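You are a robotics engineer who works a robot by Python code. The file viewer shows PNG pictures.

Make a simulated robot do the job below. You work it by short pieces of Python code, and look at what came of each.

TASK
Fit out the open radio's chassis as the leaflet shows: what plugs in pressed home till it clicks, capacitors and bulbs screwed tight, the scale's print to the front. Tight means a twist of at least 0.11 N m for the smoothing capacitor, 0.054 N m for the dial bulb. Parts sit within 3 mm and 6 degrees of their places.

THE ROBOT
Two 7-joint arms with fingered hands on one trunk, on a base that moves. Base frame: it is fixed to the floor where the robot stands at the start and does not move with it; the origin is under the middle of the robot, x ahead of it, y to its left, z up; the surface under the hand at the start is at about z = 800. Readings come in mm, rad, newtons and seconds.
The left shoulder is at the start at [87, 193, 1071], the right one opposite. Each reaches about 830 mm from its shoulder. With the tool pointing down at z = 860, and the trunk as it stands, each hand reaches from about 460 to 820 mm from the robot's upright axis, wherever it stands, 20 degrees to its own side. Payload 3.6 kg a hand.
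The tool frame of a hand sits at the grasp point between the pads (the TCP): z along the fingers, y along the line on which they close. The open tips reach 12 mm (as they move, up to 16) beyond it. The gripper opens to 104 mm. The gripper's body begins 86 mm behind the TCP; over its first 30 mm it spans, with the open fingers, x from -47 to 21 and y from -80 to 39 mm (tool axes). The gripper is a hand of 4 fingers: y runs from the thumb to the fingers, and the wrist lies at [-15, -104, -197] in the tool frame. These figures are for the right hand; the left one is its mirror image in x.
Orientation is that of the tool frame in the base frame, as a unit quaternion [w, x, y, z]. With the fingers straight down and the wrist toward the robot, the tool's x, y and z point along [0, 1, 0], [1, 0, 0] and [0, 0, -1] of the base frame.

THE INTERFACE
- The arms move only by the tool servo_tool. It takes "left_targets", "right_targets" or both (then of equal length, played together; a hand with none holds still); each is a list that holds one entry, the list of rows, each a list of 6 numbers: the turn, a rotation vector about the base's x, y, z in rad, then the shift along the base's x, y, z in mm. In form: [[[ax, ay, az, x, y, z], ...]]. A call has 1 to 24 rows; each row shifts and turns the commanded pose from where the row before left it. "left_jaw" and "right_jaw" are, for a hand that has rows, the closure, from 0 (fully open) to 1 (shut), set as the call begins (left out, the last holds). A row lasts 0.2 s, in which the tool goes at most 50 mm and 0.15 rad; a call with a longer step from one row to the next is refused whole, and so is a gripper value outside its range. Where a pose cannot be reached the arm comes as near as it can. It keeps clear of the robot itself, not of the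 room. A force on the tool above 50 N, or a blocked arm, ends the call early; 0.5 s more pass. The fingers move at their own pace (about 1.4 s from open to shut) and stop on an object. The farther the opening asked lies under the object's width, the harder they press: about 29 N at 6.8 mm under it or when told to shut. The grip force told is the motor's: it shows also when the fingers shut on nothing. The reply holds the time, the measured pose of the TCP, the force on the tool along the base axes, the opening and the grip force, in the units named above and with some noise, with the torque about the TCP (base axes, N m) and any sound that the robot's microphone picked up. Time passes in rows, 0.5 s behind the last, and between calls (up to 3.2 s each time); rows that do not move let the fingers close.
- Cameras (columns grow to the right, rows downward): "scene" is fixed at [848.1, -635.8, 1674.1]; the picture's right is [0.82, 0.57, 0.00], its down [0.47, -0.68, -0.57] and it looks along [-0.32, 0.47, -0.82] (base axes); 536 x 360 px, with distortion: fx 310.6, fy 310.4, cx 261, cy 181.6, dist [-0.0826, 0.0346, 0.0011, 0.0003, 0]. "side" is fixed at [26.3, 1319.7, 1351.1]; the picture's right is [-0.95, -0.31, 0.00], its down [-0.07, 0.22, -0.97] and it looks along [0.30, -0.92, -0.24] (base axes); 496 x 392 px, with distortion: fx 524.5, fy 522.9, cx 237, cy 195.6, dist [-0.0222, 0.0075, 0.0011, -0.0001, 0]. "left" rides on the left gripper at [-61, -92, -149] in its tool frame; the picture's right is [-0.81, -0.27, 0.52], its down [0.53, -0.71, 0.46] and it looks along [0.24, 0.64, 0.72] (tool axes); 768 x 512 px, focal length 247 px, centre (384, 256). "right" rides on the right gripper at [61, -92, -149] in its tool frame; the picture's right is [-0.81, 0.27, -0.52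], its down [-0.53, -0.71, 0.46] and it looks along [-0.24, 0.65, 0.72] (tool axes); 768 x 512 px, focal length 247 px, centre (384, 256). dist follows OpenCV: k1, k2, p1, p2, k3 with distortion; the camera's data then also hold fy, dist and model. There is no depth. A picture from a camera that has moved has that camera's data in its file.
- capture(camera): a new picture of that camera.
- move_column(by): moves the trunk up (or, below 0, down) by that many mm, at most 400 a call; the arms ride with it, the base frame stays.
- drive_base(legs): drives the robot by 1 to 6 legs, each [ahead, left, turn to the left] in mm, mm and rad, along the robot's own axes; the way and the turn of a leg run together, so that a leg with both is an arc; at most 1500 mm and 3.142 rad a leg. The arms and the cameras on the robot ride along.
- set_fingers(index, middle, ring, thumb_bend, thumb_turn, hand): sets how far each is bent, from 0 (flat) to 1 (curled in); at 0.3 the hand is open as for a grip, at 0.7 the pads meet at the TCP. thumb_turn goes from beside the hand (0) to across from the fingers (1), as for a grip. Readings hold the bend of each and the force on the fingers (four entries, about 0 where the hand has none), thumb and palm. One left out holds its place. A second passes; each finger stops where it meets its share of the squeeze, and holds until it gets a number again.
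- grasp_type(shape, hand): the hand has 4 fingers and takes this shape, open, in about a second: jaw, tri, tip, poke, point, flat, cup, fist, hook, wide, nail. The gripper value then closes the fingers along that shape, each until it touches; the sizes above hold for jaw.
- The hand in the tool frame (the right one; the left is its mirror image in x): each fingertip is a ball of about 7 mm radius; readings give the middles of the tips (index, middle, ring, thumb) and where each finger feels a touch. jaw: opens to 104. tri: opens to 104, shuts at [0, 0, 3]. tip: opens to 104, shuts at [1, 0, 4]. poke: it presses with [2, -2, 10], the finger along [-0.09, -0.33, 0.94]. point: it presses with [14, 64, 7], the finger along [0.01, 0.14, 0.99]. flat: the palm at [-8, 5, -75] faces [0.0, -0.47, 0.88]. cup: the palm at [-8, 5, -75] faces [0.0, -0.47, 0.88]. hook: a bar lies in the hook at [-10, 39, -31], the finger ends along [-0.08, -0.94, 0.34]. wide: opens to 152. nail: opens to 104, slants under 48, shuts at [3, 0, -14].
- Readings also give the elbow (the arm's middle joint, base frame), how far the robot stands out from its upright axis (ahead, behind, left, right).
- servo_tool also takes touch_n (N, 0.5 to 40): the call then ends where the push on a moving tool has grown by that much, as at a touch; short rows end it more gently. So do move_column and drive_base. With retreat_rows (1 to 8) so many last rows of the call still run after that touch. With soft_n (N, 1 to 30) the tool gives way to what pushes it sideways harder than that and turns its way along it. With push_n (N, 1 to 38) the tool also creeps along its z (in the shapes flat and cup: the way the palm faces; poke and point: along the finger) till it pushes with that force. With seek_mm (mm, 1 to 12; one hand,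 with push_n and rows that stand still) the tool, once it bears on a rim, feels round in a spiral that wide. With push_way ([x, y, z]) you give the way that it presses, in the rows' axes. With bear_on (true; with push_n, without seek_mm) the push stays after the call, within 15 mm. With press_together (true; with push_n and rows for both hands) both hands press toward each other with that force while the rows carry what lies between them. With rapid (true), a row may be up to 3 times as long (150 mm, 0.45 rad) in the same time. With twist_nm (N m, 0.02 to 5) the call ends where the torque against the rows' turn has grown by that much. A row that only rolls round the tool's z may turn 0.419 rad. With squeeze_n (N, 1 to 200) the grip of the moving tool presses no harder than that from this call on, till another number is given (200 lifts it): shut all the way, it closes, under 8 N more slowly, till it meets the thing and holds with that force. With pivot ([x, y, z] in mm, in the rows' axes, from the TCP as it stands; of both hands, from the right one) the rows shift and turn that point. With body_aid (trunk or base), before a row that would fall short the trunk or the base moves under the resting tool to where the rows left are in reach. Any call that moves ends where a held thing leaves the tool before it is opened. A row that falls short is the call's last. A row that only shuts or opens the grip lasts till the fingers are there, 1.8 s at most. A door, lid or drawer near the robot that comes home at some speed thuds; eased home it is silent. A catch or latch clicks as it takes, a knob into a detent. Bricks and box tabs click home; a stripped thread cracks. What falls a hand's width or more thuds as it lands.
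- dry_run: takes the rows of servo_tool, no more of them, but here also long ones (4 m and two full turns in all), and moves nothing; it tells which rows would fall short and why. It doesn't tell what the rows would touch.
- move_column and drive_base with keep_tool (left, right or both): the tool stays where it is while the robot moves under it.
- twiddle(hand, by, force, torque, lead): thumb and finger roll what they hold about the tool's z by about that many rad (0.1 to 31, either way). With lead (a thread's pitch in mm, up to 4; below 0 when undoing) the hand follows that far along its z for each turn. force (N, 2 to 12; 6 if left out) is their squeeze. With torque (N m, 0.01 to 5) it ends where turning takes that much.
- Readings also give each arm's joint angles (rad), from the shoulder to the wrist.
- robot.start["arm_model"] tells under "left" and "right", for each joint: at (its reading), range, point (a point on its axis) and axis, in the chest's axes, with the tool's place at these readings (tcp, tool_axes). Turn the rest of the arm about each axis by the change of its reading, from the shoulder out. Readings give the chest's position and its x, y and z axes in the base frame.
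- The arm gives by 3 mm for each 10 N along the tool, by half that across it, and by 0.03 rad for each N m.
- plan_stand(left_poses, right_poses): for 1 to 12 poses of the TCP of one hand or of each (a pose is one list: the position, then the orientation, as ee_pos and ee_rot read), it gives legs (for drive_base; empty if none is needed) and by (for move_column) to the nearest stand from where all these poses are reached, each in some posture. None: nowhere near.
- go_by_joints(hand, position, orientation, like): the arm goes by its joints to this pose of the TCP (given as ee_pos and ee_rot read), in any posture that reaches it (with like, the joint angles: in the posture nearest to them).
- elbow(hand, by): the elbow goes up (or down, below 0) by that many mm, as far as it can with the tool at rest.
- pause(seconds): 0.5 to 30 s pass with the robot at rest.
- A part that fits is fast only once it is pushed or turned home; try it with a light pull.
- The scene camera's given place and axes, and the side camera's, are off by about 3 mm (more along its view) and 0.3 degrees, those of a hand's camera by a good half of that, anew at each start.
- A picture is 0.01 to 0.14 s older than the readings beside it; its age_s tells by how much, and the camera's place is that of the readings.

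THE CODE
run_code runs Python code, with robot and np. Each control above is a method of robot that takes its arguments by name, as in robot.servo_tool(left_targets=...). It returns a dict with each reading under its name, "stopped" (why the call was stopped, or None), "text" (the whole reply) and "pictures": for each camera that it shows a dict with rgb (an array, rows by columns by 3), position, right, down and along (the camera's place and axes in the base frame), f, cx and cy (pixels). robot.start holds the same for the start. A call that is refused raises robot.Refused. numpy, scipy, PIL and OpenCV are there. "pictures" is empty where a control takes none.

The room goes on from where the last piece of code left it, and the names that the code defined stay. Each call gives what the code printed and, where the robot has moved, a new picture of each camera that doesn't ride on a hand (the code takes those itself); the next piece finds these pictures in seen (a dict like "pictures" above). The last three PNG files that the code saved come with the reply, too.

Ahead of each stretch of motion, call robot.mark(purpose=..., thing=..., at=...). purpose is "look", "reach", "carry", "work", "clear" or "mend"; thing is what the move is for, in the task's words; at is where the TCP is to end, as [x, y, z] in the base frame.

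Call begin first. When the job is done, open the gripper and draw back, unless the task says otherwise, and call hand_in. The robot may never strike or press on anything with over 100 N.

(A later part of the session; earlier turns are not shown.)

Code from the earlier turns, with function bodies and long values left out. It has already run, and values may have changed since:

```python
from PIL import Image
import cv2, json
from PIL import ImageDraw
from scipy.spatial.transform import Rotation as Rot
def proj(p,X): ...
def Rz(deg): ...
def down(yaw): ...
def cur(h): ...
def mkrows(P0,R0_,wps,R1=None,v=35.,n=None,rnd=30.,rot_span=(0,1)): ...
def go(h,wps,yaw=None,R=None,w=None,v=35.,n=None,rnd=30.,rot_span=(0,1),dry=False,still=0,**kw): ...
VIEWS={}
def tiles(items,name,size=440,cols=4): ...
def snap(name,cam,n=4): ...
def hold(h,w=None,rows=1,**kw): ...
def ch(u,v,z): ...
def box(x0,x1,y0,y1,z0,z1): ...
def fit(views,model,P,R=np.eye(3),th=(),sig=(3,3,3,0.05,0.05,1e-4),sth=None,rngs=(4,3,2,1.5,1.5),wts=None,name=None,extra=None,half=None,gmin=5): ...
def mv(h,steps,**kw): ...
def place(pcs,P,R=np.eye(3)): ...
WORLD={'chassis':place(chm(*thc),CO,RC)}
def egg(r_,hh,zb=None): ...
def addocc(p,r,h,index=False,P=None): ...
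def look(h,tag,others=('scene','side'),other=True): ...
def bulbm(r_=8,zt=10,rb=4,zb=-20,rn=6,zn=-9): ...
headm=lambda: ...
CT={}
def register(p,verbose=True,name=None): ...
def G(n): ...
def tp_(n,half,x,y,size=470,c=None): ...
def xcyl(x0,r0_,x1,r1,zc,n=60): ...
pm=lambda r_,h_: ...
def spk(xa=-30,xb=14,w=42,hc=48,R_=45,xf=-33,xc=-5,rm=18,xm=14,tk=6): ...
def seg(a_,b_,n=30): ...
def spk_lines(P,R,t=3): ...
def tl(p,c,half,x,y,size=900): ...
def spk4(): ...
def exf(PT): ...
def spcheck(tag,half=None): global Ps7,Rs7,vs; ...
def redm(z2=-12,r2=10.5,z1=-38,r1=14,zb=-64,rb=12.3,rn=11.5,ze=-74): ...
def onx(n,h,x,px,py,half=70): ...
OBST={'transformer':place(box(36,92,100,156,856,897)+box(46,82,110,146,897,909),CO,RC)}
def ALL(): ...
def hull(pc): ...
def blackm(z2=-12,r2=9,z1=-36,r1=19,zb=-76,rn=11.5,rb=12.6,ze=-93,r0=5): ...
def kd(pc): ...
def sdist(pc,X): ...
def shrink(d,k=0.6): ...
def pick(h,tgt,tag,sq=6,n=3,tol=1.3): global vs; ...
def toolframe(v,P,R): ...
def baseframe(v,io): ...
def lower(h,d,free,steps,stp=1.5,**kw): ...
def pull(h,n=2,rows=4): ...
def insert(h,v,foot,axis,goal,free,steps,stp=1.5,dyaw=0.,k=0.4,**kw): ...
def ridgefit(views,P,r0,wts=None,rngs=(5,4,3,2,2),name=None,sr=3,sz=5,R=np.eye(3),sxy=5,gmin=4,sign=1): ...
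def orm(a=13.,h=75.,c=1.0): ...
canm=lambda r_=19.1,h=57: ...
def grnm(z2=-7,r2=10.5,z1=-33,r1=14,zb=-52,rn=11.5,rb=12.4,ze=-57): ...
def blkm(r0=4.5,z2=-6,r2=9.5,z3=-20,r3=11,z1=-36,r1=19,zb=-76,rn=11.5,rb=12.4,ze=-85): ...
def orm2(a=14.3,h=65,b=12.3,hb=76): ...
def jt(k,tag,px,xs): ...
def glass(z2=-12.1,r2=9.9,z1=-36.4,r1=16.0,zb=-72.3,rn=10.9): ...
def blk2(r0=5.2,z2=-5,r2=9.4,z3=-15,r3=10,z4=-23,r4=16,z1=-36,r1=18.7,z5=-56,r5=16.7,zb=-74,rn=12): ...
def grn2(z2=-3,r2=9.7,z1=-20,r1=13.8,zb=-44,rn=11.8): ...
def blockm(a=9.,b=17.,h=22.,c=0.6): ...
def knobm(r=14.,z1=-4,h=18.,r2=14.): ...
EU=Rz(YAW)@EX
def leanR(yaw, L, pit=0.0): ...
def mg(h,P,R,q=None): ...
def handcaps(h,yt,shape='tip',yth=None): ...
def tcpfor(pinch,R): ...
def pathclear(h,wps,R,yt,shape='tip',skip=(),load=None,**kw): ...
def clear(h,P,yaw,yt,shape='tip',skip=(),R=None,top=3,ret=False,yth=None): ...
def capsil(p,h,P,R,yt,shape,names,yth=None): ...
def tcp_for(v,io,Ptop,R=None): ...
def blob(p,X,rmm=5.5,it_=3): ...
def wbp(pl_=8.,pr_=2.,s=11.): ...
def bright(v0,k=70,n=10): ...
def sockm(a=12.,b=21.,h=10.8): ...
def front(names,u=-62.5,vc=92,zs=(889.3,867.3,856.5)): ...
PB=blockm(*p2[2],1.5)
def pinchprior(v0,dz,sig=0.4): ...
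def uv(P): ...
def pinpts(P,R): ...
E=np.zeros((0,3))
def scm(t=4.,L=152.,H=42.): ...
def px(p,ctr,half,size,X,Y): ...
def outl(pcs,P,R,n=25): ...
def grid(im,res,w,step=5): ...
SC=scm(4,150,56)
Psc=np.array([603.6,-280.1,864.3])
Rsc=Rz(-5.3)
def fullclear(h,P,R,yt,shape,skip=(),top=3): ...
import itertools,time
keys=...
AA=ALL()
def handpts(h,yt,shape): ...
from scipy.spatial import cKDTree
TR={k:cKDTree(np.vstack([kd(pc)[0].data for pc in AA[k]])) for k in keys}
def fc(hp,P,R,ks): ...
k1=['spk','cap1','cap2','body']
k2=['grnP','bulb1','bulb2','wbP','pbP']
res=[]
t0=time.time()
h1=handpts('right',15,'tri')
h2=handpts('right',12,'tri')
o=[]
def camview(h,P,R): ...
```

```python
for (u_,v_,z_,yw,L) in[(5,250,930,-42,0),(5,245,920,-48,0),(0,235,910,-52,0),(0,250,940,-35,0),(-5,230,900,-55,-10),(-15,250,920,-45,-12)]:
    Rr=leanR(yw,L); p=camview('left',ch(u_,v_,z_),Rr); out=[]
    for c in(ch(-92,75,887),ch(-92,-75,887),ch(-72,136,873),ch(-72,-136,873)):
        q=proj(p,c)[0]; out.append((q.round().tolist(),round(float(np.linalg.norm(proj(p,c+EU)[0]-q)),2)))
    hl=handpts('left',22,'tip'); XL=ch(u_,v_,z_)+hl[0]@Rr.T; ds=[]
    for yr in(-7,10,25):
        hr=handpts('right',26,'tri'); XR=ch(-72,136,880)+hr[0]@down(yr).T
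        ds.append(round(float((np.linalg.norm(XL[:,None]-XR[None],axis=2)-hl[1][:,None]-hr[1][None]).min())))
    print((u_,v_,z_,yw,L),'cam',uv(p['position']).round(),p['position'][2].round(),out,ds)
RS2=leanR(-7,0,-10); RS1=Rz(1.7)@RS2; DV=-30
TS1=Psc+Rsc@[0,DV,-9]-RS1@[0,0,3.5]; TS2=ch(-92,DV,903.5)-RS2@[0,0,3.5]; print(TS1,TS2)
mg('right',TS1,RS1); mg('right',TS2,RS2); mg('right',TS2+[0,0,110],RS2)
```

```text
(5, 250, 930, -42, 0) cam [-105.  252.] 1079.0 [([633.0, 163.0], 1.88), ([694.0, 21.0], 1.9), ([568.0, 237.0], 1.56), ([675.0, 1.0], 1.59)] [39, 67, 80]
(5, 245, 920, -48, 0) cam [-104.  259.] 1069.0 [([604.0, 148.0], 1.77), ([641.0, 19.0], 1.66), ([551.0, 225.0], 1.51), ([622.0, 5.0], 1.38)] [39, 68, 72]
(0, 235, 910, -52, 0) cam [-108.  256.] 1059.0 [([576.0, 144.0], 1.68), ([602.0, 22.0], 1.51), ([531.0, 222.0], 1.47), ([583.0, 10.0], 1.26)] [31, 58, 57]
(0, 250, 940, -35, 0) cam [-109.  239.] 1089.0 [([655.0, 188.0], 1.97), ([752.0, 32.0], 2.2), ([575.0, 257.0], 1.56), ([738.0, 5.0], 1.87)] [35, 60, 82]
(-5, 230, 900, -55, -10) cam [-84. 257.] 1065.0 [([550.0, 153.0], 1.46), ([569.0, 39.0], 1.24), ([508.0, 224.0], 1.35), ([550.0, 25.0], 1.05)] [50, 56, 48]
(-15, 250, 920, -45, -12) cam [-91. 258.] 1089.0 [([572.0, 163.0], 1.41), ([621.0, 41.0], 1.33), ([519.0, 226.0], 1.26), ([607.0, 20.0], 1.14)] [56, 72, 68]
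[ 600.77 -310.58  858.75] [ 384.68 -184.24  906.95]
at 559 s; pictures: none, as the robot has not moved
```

```python
PK=ch(0,248,930); RK=leanR(-45,-5)
P0=cur('left')[0]
wps=[P0+[-5,0,28],P0+[-25,20,62],(385,-10,965),(440,70,950),PK]
pathclear('left',wps,RK,22,skip=('pbP',),rot_span=(0.2,0.95),rnd=30,v=38)
t=robot.dry_run(left_targets=[mkrows(*cur('left'),wps,RK,38,None,30,(0.2,0.95))])['text']; print(t)
if 'every row' in t:
    robot.mark(purpose='clear',thing='purple block',at=[float(x) for x in PK])
    r=hold('left',w=29)
    print(r['left_fingertips'])
    r=go('left',wps,R=RK,rot_span=(0.2,0.95),rnd=30,v=38)
    vl=register(snap('s0l','left',8))
    Image.fromarray(np.array(Image.fromarray(vl['rgb']).resize((1536,1024),Image.BICUBIC))).save('a.png')
```

```text
[(11, 'bulb2', 'thumb'), (19, 'bulb2', 'thumb'), (33, 'bulb2', 'thumb'), (43, 'grnP', 'thumb'), (37, 'grnP', 'thumb'), (42, 'grnP', 'thumb'), (41, 'grnP', 'index'), (51, 'grnP', 'index'), (63, 'bulb1', 'index'), (67, 'chassis', 'index'), (72, 'wbP', 'index'), (67, 'clrP', 'index'), (59, 'clrP', 'index'), (58, 'clrP', 'index'), (58, 'clrP', 'index'), (59, 'clrP', 'index'), (65, 'clrP', 'index'), (71, 'clrP', 'index')]
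every row is in reach
left fingertips at the last pose, as now bent (base frame): [[524.0, 71.0, 926.0], [521.0, 89.0, 988.0], [533.0, 103.0, 995.0], [499.0, 94.0, 929.0]]
left pos [412.3, -249.7, 889.0] yaw -96.9 z [0.642, -0.077, -0.763] F [-0.7, 0.0, 0.5] M [-0.02, -0.02, 0.03] w 28.0 g 0.0 ff [0.1, 0.0, 0.0, 0.0, 0.0, 0.0]
t 560.4 stopped: None | left joints allow a turn about the tool's z of: [3.665, -2.618]
[[-0.5, 21.6, 3.0], [8.0, -3.7, -53.6], [25.6, -6.1, -61.7], [0.0, -22.3, 2.6]]
left pos [509.6, 84.1, 928.1] yaw -45.3 z [-0.091, 0.001, -0.996] F [-0.1, -0.3, -0.4] M [0.03, 0.01, 0.0] w 28.0 g 0.0 ff [0.1, 0.0, 0.0, 0.1, 0.0, 0.1]
t 564.5 stopped: None | left joints allow a turn about the tool's z of: [1.222, -3.142]
reg left TCP true [510.67  84.34 928.15] d [1.07 0.24 0.05] toolz [-0.091, -0.001, -0.996] yaw -45.3
at 565 s; pictures: scene, side, a.png
```

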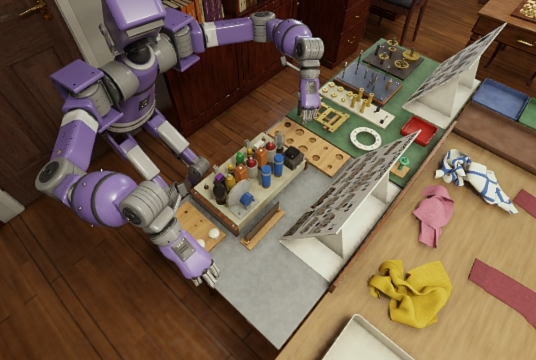

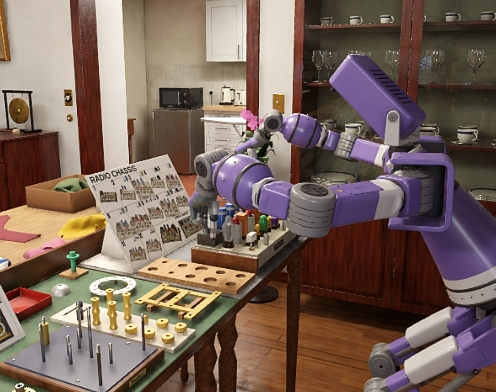

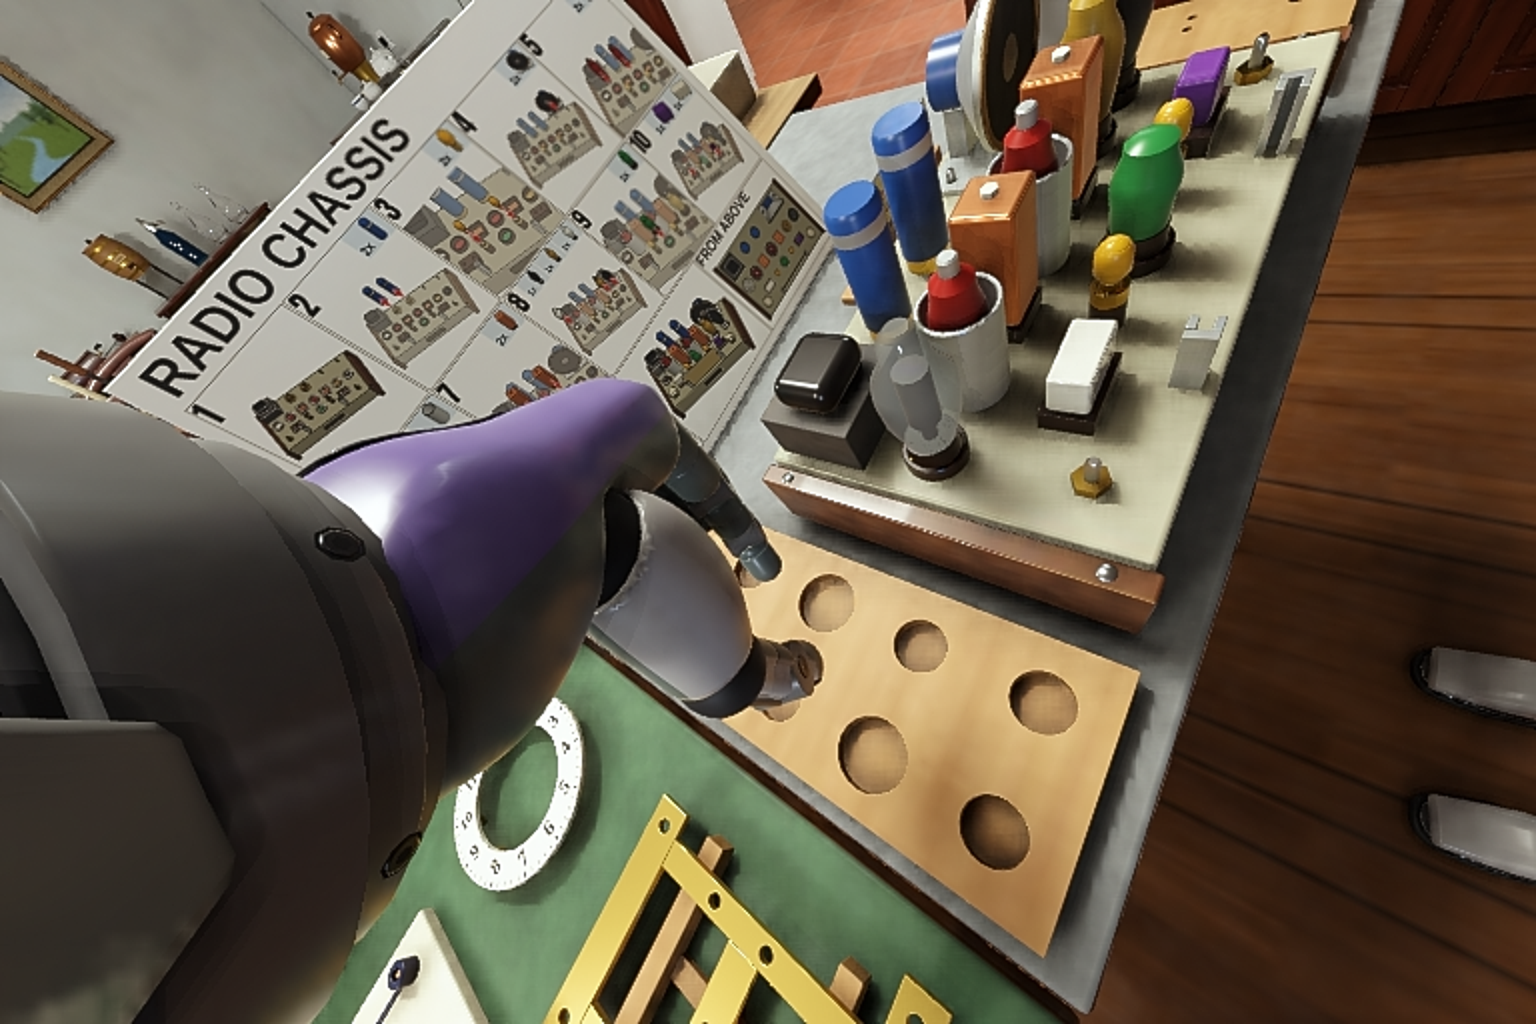

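```python
Pq,Rq,_=fit([vl],PB,ch(-54.1,-92,890.6),Rz(-7),sig=(0.3,0.3,2,0.02,0.02,0.02),rngs=(2,1.5,1.5),name='a.png'); print(uv(Pq),Pq[2])
OBST['scale']=place(SC,Psc,Rsc)+place(box(-23,23,-82,82,-64,-55),Psc,Rsc)
def pathfull(h,wps,R,yt,shape,skip=(),load=None,v=35.,rnd=30.,rot_span=(0,1)):
    P,Rr=cur(h); rows=mkrows(P,Rr,wps,R,v,None,rnd,rot_span); pts,rad,nm=handpts(h,yt,shape)
    if load is not None: pts=np.vstack([pts,load]); rad=np.r_[rad,np.zeros(len(load))]; nm=nm+['load']*len(load)
    out=[]; A=ALL()
    for row in rows:
        best=(999,'','')
        for f in(0.5,0.5):
            P=P+np.array(row[3:])*f; Rr=Rot.from_rotvec(np.array(row[:3])*f).as_matrix()@Rr; X=P+pts@Rr.T
            for k,pcs in A.items():
                if k in skip: continue
                pcs=[pc for pc in pcs if np.linalg.norm(pc-P,axis=1).min()<300]
                if not pcs: continue
                dm=np.min([sdist(pc,X)-rad for pc in pcs],0)
                if dm.min()<best[0]: best=(round(float(dm.min())),k,nm[dm.argmin()])
        out.append(best)
    print(out); print(robot.dry_run(**{h+'_targets':[rows]})['text'].split('\n')[0])
print(cur('right')[0])
wps=[TS1+[0,-60,75],TS1+[2,-8,50],TS1+[0,0,20]]
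pathfull('right',wps,RS1,16,'tri',v=32)
print(mg('right',TS1,RS1),mg('right',TS2,RS2),mg('right',TS2+[0,0,115],RS2))
```

```text
P [ 414.88 -249.78  891.62] axis [0.015, -0.005, 1.0] yaw -7.5 th [] sd [0.18 0.3  0.31] [1.09 0.8  0.76] []
[-54.07 -92.  ] 891.6201063626712
[ 599.4 -519.7  974.5]
[(157, 'kn2', 'thumb'), (148, 'kn2', 'thumb'), (126, 'scale', 'index'), (102, 'scale', 'index'), (81, 'scale', 'index'), (62, 'scale', 'thumb'), (49, 'scale', 'thumb'), (30, 'spk', 'thumb'), (17, 'spk', 'thumb'), (9, 'scale', 'middle')]
every row is in reach
(array([ 2.1 ,  0.71, -1.52,  1.47, -2.05,  1.04, -2.12]), np.float64(0.0004952827960325804), np.float64(0.8101135277220992)) (array([ 2.35,  0.65, -1.65,  2.32, -2.11,  1.5 , -1.26]), np.float64(0.005218019425633292), np.float64(0.1967439080614306)) (array([ 2.52,  0.64, -1.43,  2.19, -1.79,  1.61, -1.42]), np.float64(0.0023205263136708465), np.float64(0.3187466746411891))
at 565 s; pictures: scene, side, a.png
```

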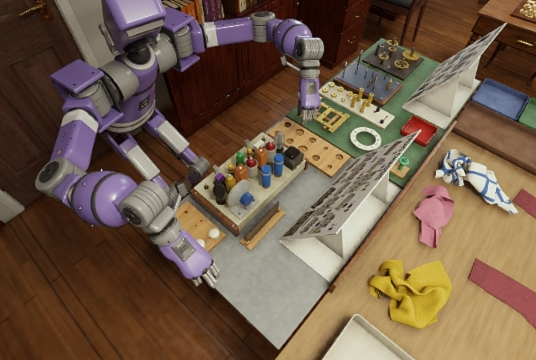

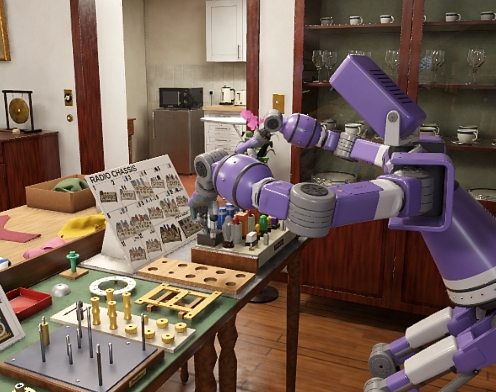

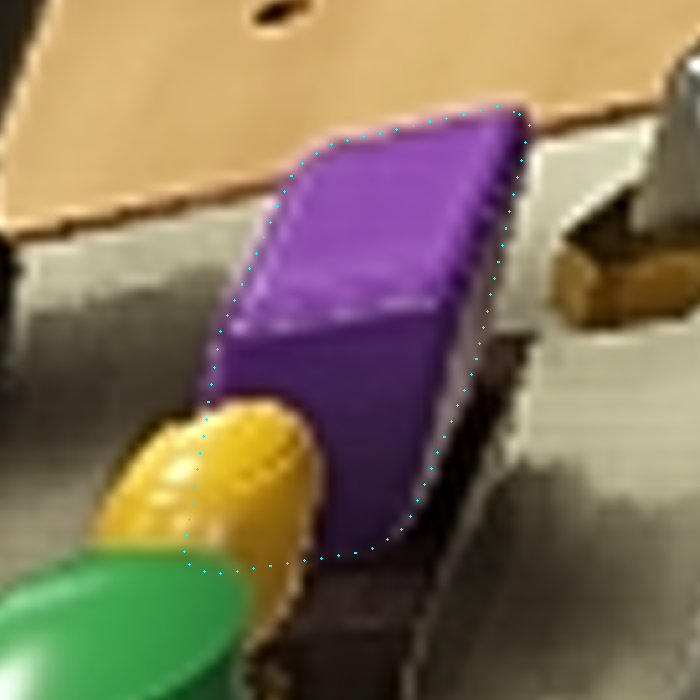

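```python
def gain(p,k):
    q=dict(p); q['rgb']=np.clip((p['rgb'].astype(float)/k)**0.8*255,0,255).astype(np.uint8); q.pop('lab',None); return q
print([k for k in VIEWS if k[0] in 'wp'])
print(np.vstack(WORLD['wbP']).min(0),np.vstack(WORLD['wbP']).max(0))
for pc in WORLD['chassis']:
    U=np.array([uv(a) for a in pc]); 
    if abs(U[:,0].mean()+54)<6 and abs(abs(U[:,1].mean())-92)<6: print(U.min(0),U.max(0),pc[:,2].min(),pc[:,2].max())
c=ch(-54,-84,868)
SK=box(-9,9,-22,22,-11,0)
tiles([(gain(G('p3ah'),110),c,26,E),(gain(G('p6ah'),70),c,26,E),(gain(G('p5ah'),70),c,26,E),(gain(vl,120),ch(-54,-92,872),24,E)],'a.png',750,2)
```

```text
['w0l', 'w0r', 'w0s', 'w1ah', 'w1ascene', 'w1b1h', 'w1b2h', 'w1ch', 'w1cscene', 'w1cside', 'w1dh', 'w1eh', 'w1fh', 'w1gh', 'w1hh', 'w1ih', 'w1jh', 'w1kh', 'w1lh', 'w1mh', 'w1nh', 'p1ah', 'p1ascene', 'p1b1h', 'p1b2h', 'p2ah', 'p2ao', 'p2ascene', 'p2aside', 'p3ah', 'p3ascene', 'p3aside', 'p4ah', 'p4ascene', 'p4aside', 'p5ah', 'p5ascene', 'p5aside', 'p6ah', 'p6ascene', 'p6aside']
[426.73 -85.37 868.82] [447.81 -48.92 890.1 ]
[-65.76  72.14] [-42.24 111.86] 856.6 867.7
[ -65.76 -111.86] [-42.24 -72.14] 856.6 867.7
at 565 s; pictures: a.png
```

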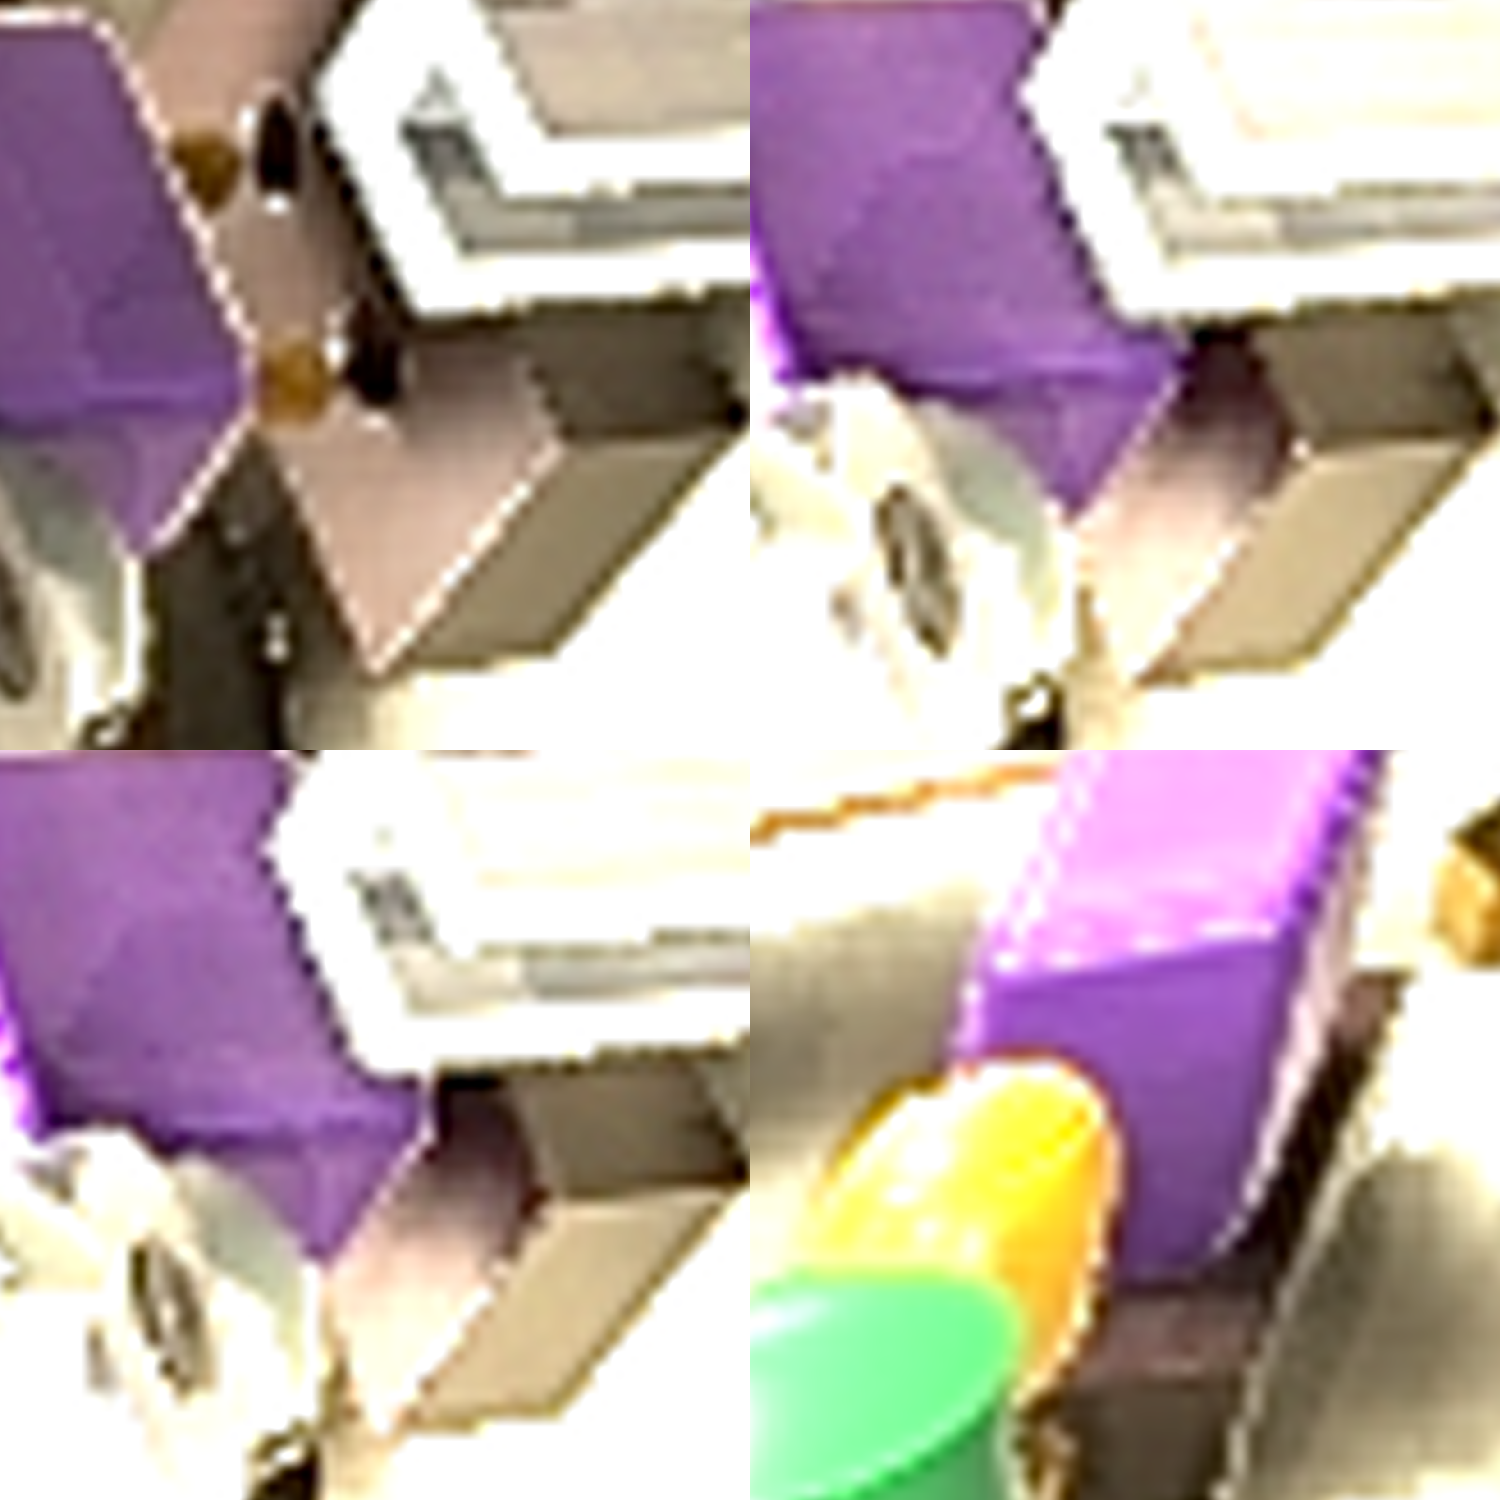

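```python
WORLD['pbP']=place(PB,ch(-54.1,-92,891.6),Rz(-7))
robot.mark(purpose='reach',thing='scale',at=[float(x) for x in TS1])
r=go('right',wps,R=RS1,w=19,v=32,still=1)
print(r['right_fingertips'])
vs=look('right','s1a',other=False); v0=vs[0]
Pn,Rn,_=fit([v0],SC,Psc,Rsc,sig=(1,1,0.5,0.005,0.01,0.01),rngs=(3,2,1.5))
im=Image.fromarray(v0['rgb']).resize((1536,1024),Image.BICUBIC); d=ImageDraw.Draw(im)
for q in proj(v0,outl(SC,Psc,Rsc))*2: d.ellipse([q[0]-1,q[1]-1,q[0]+1,q[1]+1],fill=(0,255,255))
im.save('a.png')
```

```text
right pos [600.8, -310.5, 878.7] yaw -5.3 z [0.015, 0.173, -0.985] F [0.0, -0.5, 0.2] M [0.02, 0.0, 0.0] w 19.3 g 0.0 ff [0.0, 0.1, 0.0, 0.1, 0.0, 0.0]
t 566.9 stopped: None | right joints allow a turn about the tool's z of: [1.571, -0.524]
[[9.0, 16.4, 4.5], [-9.4, 16.0, 3.5], [-25.5, -7.3, -54.7], [0.0, -16.8, 2.9]]
reg right TCP true [ 601.19 -309.99  880.06] d [0.39 0.51 1.36] toolz [0.015, 0.169, -0.985] yaw -5.2
P [ 603.24 -281.01  864.09] axis [-0.009, 0.001, 1.0] yaw -5.2 th [] sd [0.31 0.35 0.47] [0.26 0.21 0.2 ] []
at 567 s; pictures: scene, side, a.png
```

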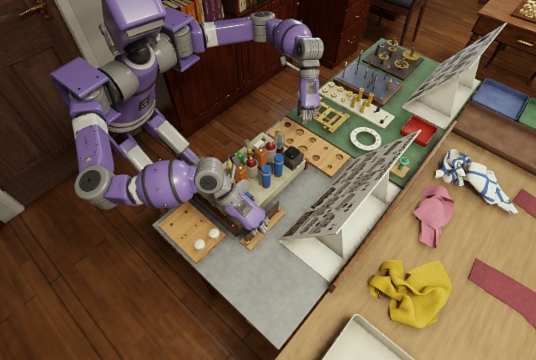

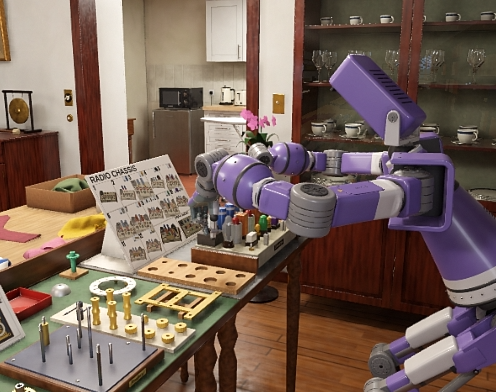

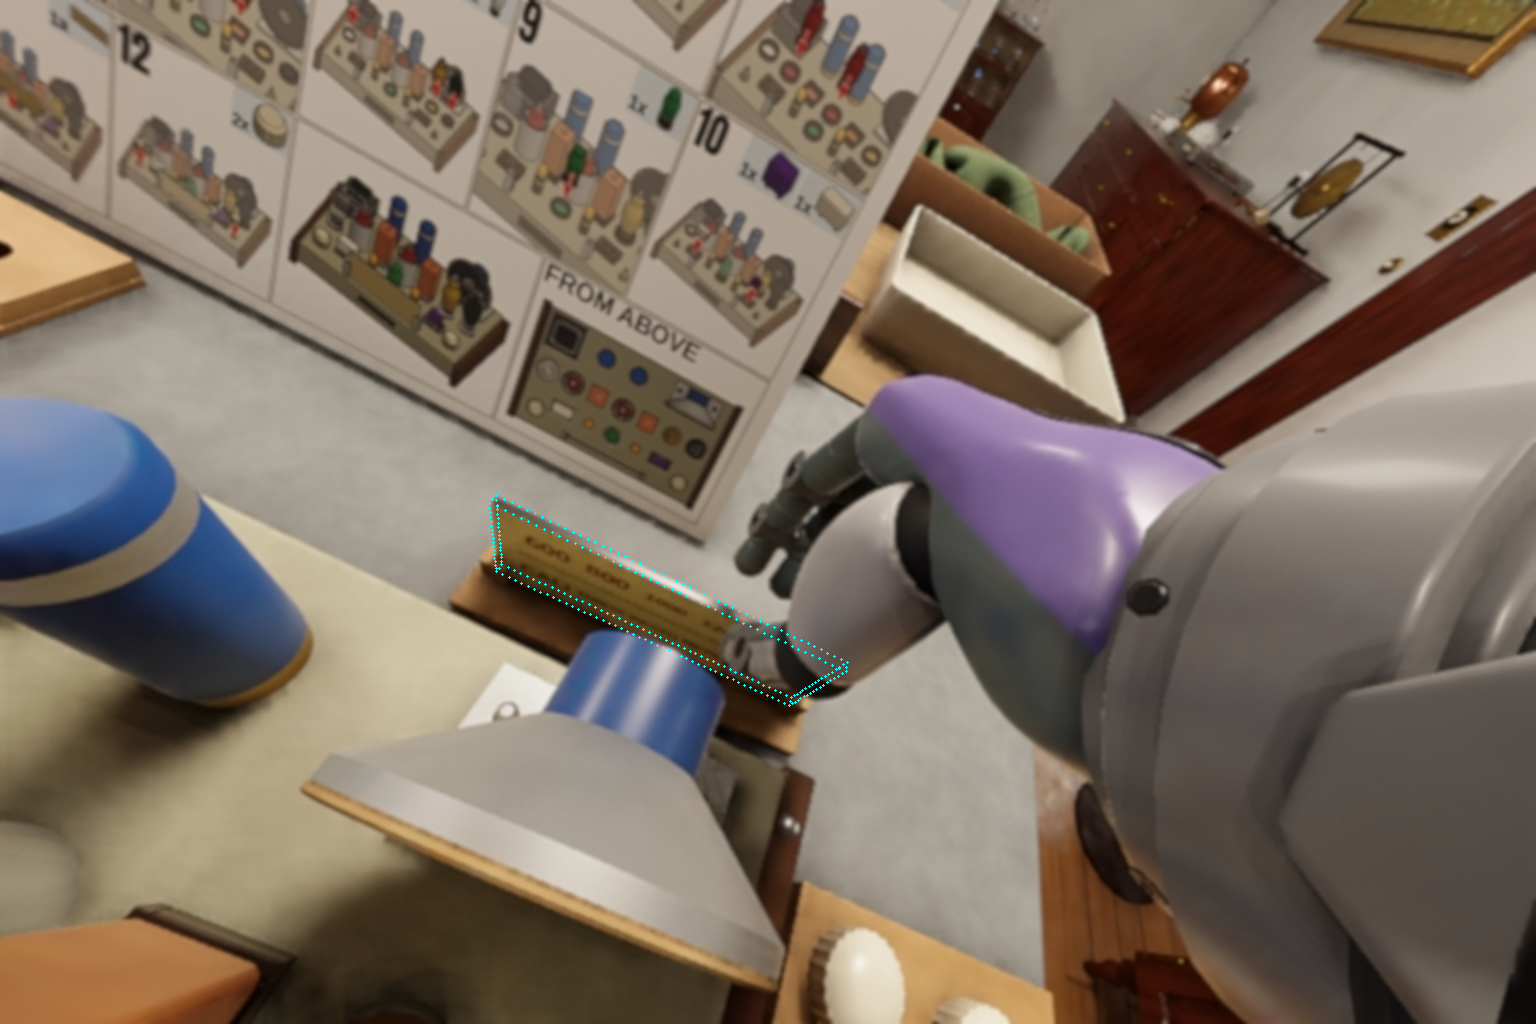

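```python
dd=TS1-v0['tcp']; print(dd)
r=mv('right',[(0,0,-5),(0,0,-7),(0,0,-6),(0,0,-3.2)],touch_n=3)
if not r['stopped']:
    r=hold('right',w=0,squeeze_n=18)
    print(r['right_fingertips'])
vs=look('right','s2a',other=False); v0=vs[0]
Pn,Rn,_=fit([v0],SC,Psc,Rsc,sig=(1,1,0.5,0.005,0.02,0.01),rngs=(3,2,1.5),name='a.png')
```

```text
[ -0.42  -0.58 -21.32]
right pos [601.0, -310.1, 856.9] yaw -5.4 z [0.015, 0.173, -0.985] F [0.3, -0.6, 0.1] M [0.01, -0.02, 0.02] w 19.3 g 0.1 ff [0.1, 0.1, 0.1, 0.1, 0.0, 0.0]
t 568.2 stopped: None | right joints allow a turn about the tool's z of: [1.571, -0.524]
right pos [601.2, -310.0, 857.0] yaw -5.3 z [0.015, 0.173, -0.985] F [0.0, -1.3, -0.2] M [0.04, 0.02, 0.04] w 1.5 g 18.7 ff [7.0, 8.6, 0.1, 0.0, 15.4, 0.0]
t 569.9 stopped: None | right joints allow a turn about the tool's z of: [1.571, -0.524]
[[7.4, 6.3, 2.9], [-8.1, 5.4, 4.4], [-25.0, -7.4, -60.4], [0.7, -8.2, 2.1]]
reg right TCP true [ 601.13 -310.41  858.71] d [-0.07 -0.41  1.71] toolz [0.015, 0.169, -0.986] yaw -5.2
P [ 604.25 -281.47  864.32] axis [0.024, -0.0, 1.0] yaw -5.7 th [] sd [0.36 0.33 0.46] [0.26 0.26 0.23] []
at 570 s; pictures: scene, side, a.png
```

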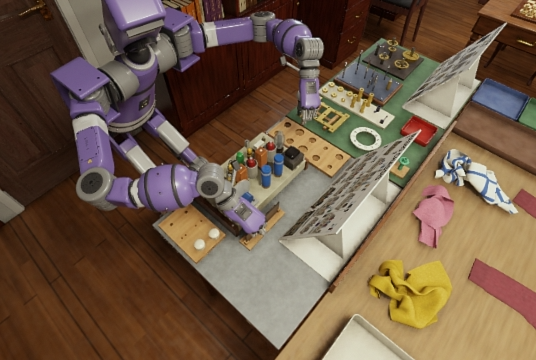

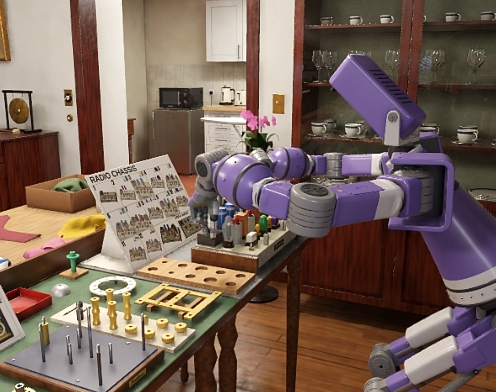

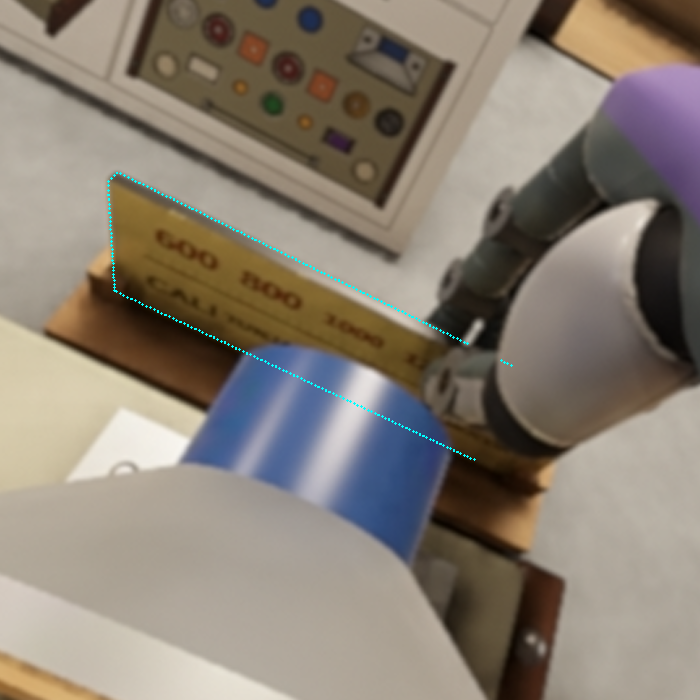

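```python
io=(v0['Rt'].T@(Psc-v0['tcp']),v0['Rt'].T@Rsc)
OBST['scale']=place(box(-23,23,-82,82,-64,-55),Psc,Rsc)+place(box(-7,7,68,80,-56,-36),Psc,Rsc)+place(box(-7,7,-80,-68,-56,-36),Psc,Rsc)
robot.mark(purpose='carry',thing='scale',at=[float(x) for x in TS2])
r=mv('right',[(0,0,3),(0,0,5),(0,0,7),(0,0,9),(0,0,11),(0,0,11),(0,0,8)],touch_n=6)
print(r['right_fingertips'])
vs=look('right','s3a',other=False); v0=vs[0]
Pp=v0['tcp']+v0['Rt']@io[0]; Rp=v0['Rt']@io[1]; print(Pp)
Pn,Rn,_=fit([v0],SC,Pp,Rp,sig=(1.5,1,1,0.02,0.06,0.04),rngs=(5,3,2,1.5),name='a.png')
```

```text
right pos [600.5, -311.2, 913.0] yaw -5.3 z [0.015, 0.173, -0.985] F [-0.3, -0.1, -0.2] M [-0.03, 0.02, -0.01] w 1.1 g 18.0 ff [7.3, 8.8, 0.0, 0.0, 16.0, 0.1]
t 572.5 stopped: None | right joints allow a turn about the tool's z of: [1.571, -0.524]
[[7.9, 5.8, 4.2], [-8.1, 5.4, 4.4], [-25.1, -4.4, -64.9], [0.9, -8.6, 2.2]]
reg right TCP true [ 600.25 -310.25  912.97] d [-0.25  0.95 -0.03] toolz [0.015, 0.17, -0.985] yaw -5.2
[ 602.74 -279.95  918.6 ]
P [ 601.58 -281.61  917.55] axis [-0.008, 0.002, 1.0] yaw -7.3 th [] sd [0.59 0.66 0.88] [0.56 0.24 0.27] []
at 573 s; pictures: scene, side, a.png
```

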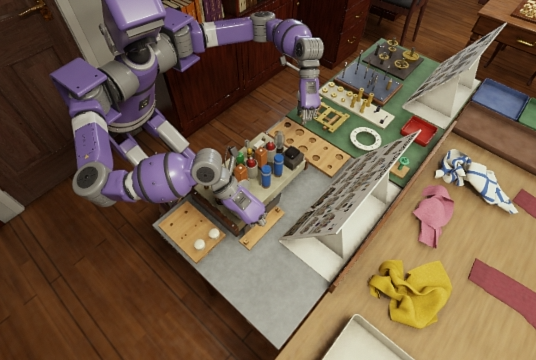

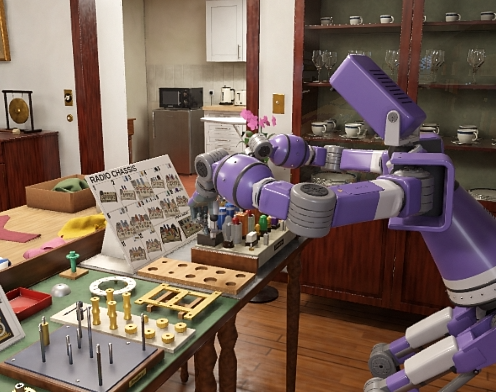

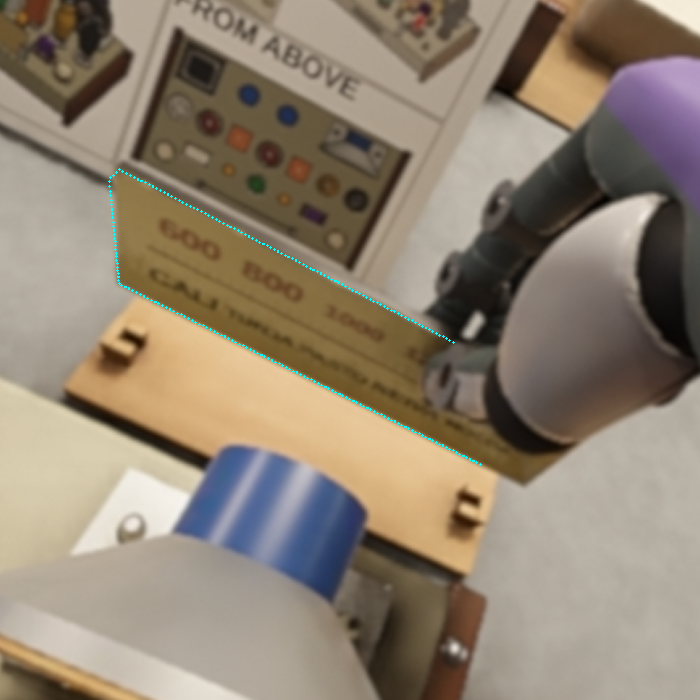

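```python
io=(v0['Rt'].T@(Pn+[0.5,0.8,0.5]-v0['tcp']),v0['Rt'].T@Rn)
load=io[0]+np.array([[0,y,z] for y in np.linspace(-75,75,16) for z in(0,-28,-56)])@io[1].T
RS=Rz(0.2)@cur('right')[1]
TH=ch(-92,0,887+10+56)-RS@io[0]; print(TH)
P0=cur('right')[0]
wps=[P0+[0,0,120],np.r_[TH[:2]+[4,-2],1033],TH]
pathfull('right',wps,RS,9,'tri',skip=('scale',),load=load,v=30,rnd=40)
print(len(mkrows(*cur('right'),wps,RS,30,None,40)))
```

```text
[ 386.63 -183.29  947.85]
[(23, 'spk', 'thumb'), (32, 'spk', 'thumb'), (42, 'spk', 'thumb'), (49, 'spk', 'load'), (51, 'spk', 'load'), (56, 'spk', 'load'), (47, 'cap2', 'load'), (40, 'spk', 'load'), (28, 'spk', 'load'), (28, 'spk', 'load'), (34, 'blkP', 'load'), (37, 'yelP', 'load'), (46, 'yelP', 'load'), (61, 'yelP', 'load'), (54, 'grnP', 'load'), (40, 'grnP', 'load'), (30, 'grnP', 'load'), (24, 'chassis', 'load'), (10, 'chassis', 'load')]
every row is in reach
19
at 573 s; pictures: scene, side
```

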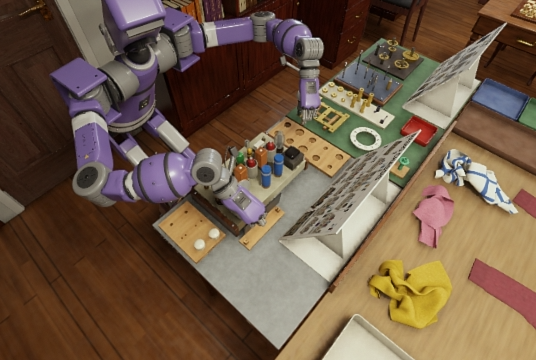

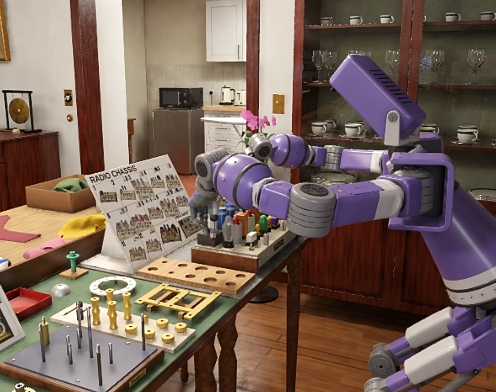

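```python
r=go('right',wps,R=RS,v=26,rnd=40,still=1)
print(r['right_fingertips'])
vs=look('right','s4a'); v0=vs[0]; v1=vs[1]
Pp=v0['tcp']+v0['Rt']@io[0]; Rp=v0['Rt']@io[1]; print(Pp)
def screp(P,R):
    for s in(1,-1):
        c=P+R@[0,75*s,-56]; print('  corner',s,uv(c).round(2),round(c[2],2))
screp(Pp,Rp)
Pn,Rn,th=fit([v0,v1],scm,Pp,Rp,th=(4,150,56),sth=(0.1,0.2,1),sig=(1.5,1,1,0.02,0.06,0.04),rngs=(5,3,2,1.5),name='a.png'); screp(Pn,Rn)
```

```text
right pos [385.6, -184.7, 946.8] yaw -5.2 z [0.015, 0.17, -0.985] F [0.2, -0.3, -0.5] M [-0.02, 0.02, 0.03] w 1.6 g 18.1 ff [7.8, 8.2, 0.0, 0.1, 15.8, 0.0]
t 577.4 stopped: None | right joints allow a turn about the tool's z of: [5.061, -1.047]
[[8.5, 6.9, 4.2], [-11.3, 4.5, 2.9], [-25.1, -4.4, -64.9], [-0.1, -6.9, 2.3]]
reg right TCP true [ 385.44 -183.4   947.67] d [-0.16  1.3   0.87] toolz [0.016, 0.17, -0.985] yaw -5.3
[ 387.31 -153.95  952.72]
  corner 1 [-92.07  74.67] 896.59
  corner -1 [-93.07 -75.33] 896.86
P [ 385.85 -154.04  955.01] axis [0.015, 0.043, 0.999] yaw -9.5 th [  4.01 149.99  57.21] sd [0.16 0.37 0.34] [0.33 0.19 0.07] [0.1  0.2  0.43]
  corner 1 [-91.78  71.85] 895.68
  corner -1 [-98.3  -77.85] 902.46
at 577 s; pictures: scene, side, a.png
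```

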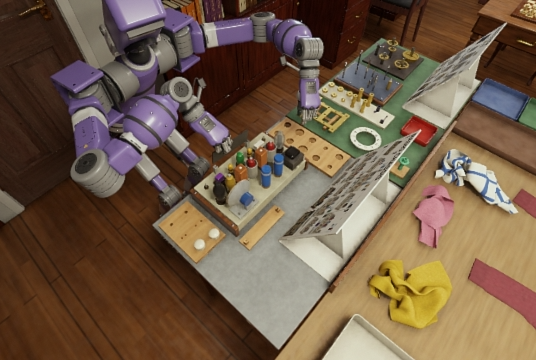

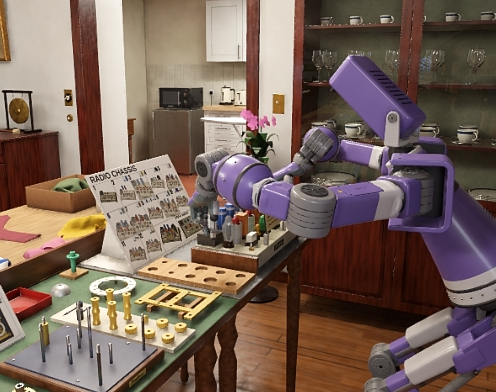

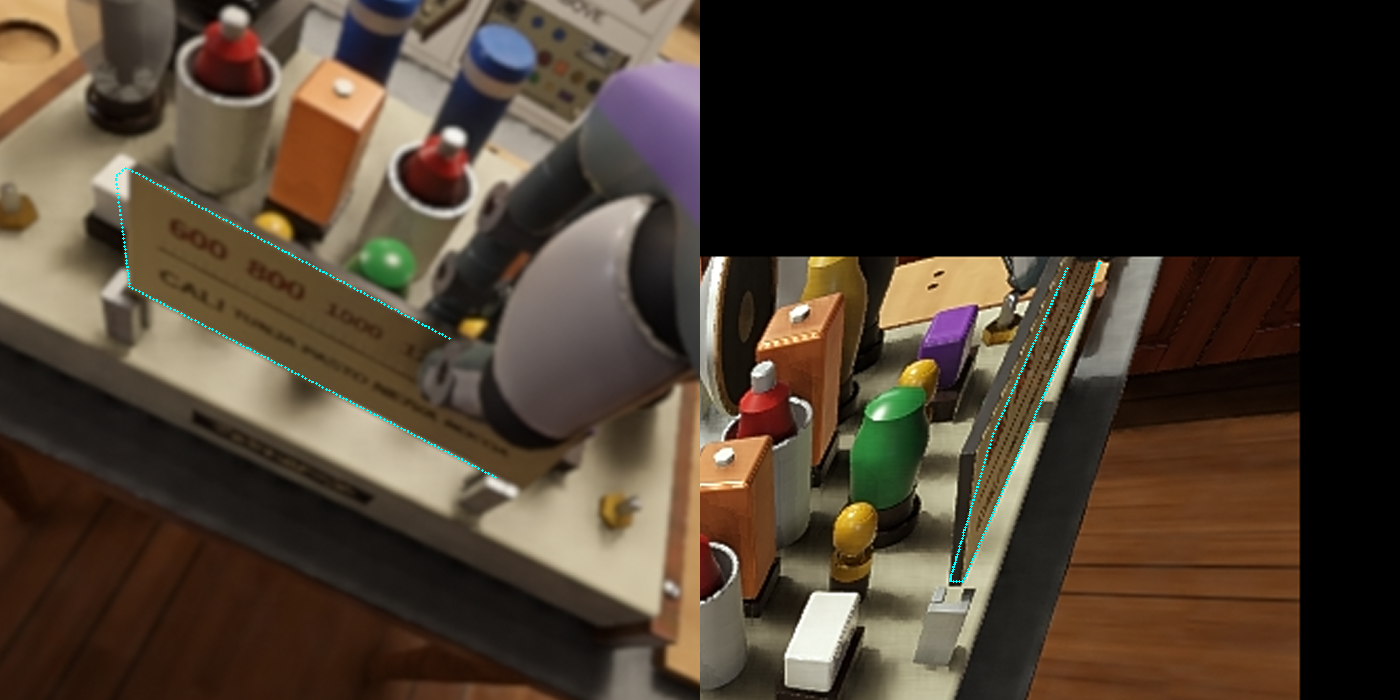

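```python
v0b=bright(v0,255,12); v1b=bright(v1,255,12)
def crop(p,x0,y0,x1,y1,s):
    M=np.array([[s,0,-s*x0+0.5*s-0.5],[0,s,-s*y0+0.5*s-0.5]])
    return cv2.warpAffine(p['rgb'],M,(int((x1-x0)*s),int((y1-y0)*s)),flags=cv2.INTER_CUBIC)
Image.fromarray(crop(v0b,230,220,450,390,7)).save('a.png')
Image.fromarray(crop(v1b,570,0,700,190,7)).save('b.png')
print([robot.pause(seconds=0.5)['right_fingertips']] if False else '')
```

```text
at 577 s; pictures: a.png, b.png
```

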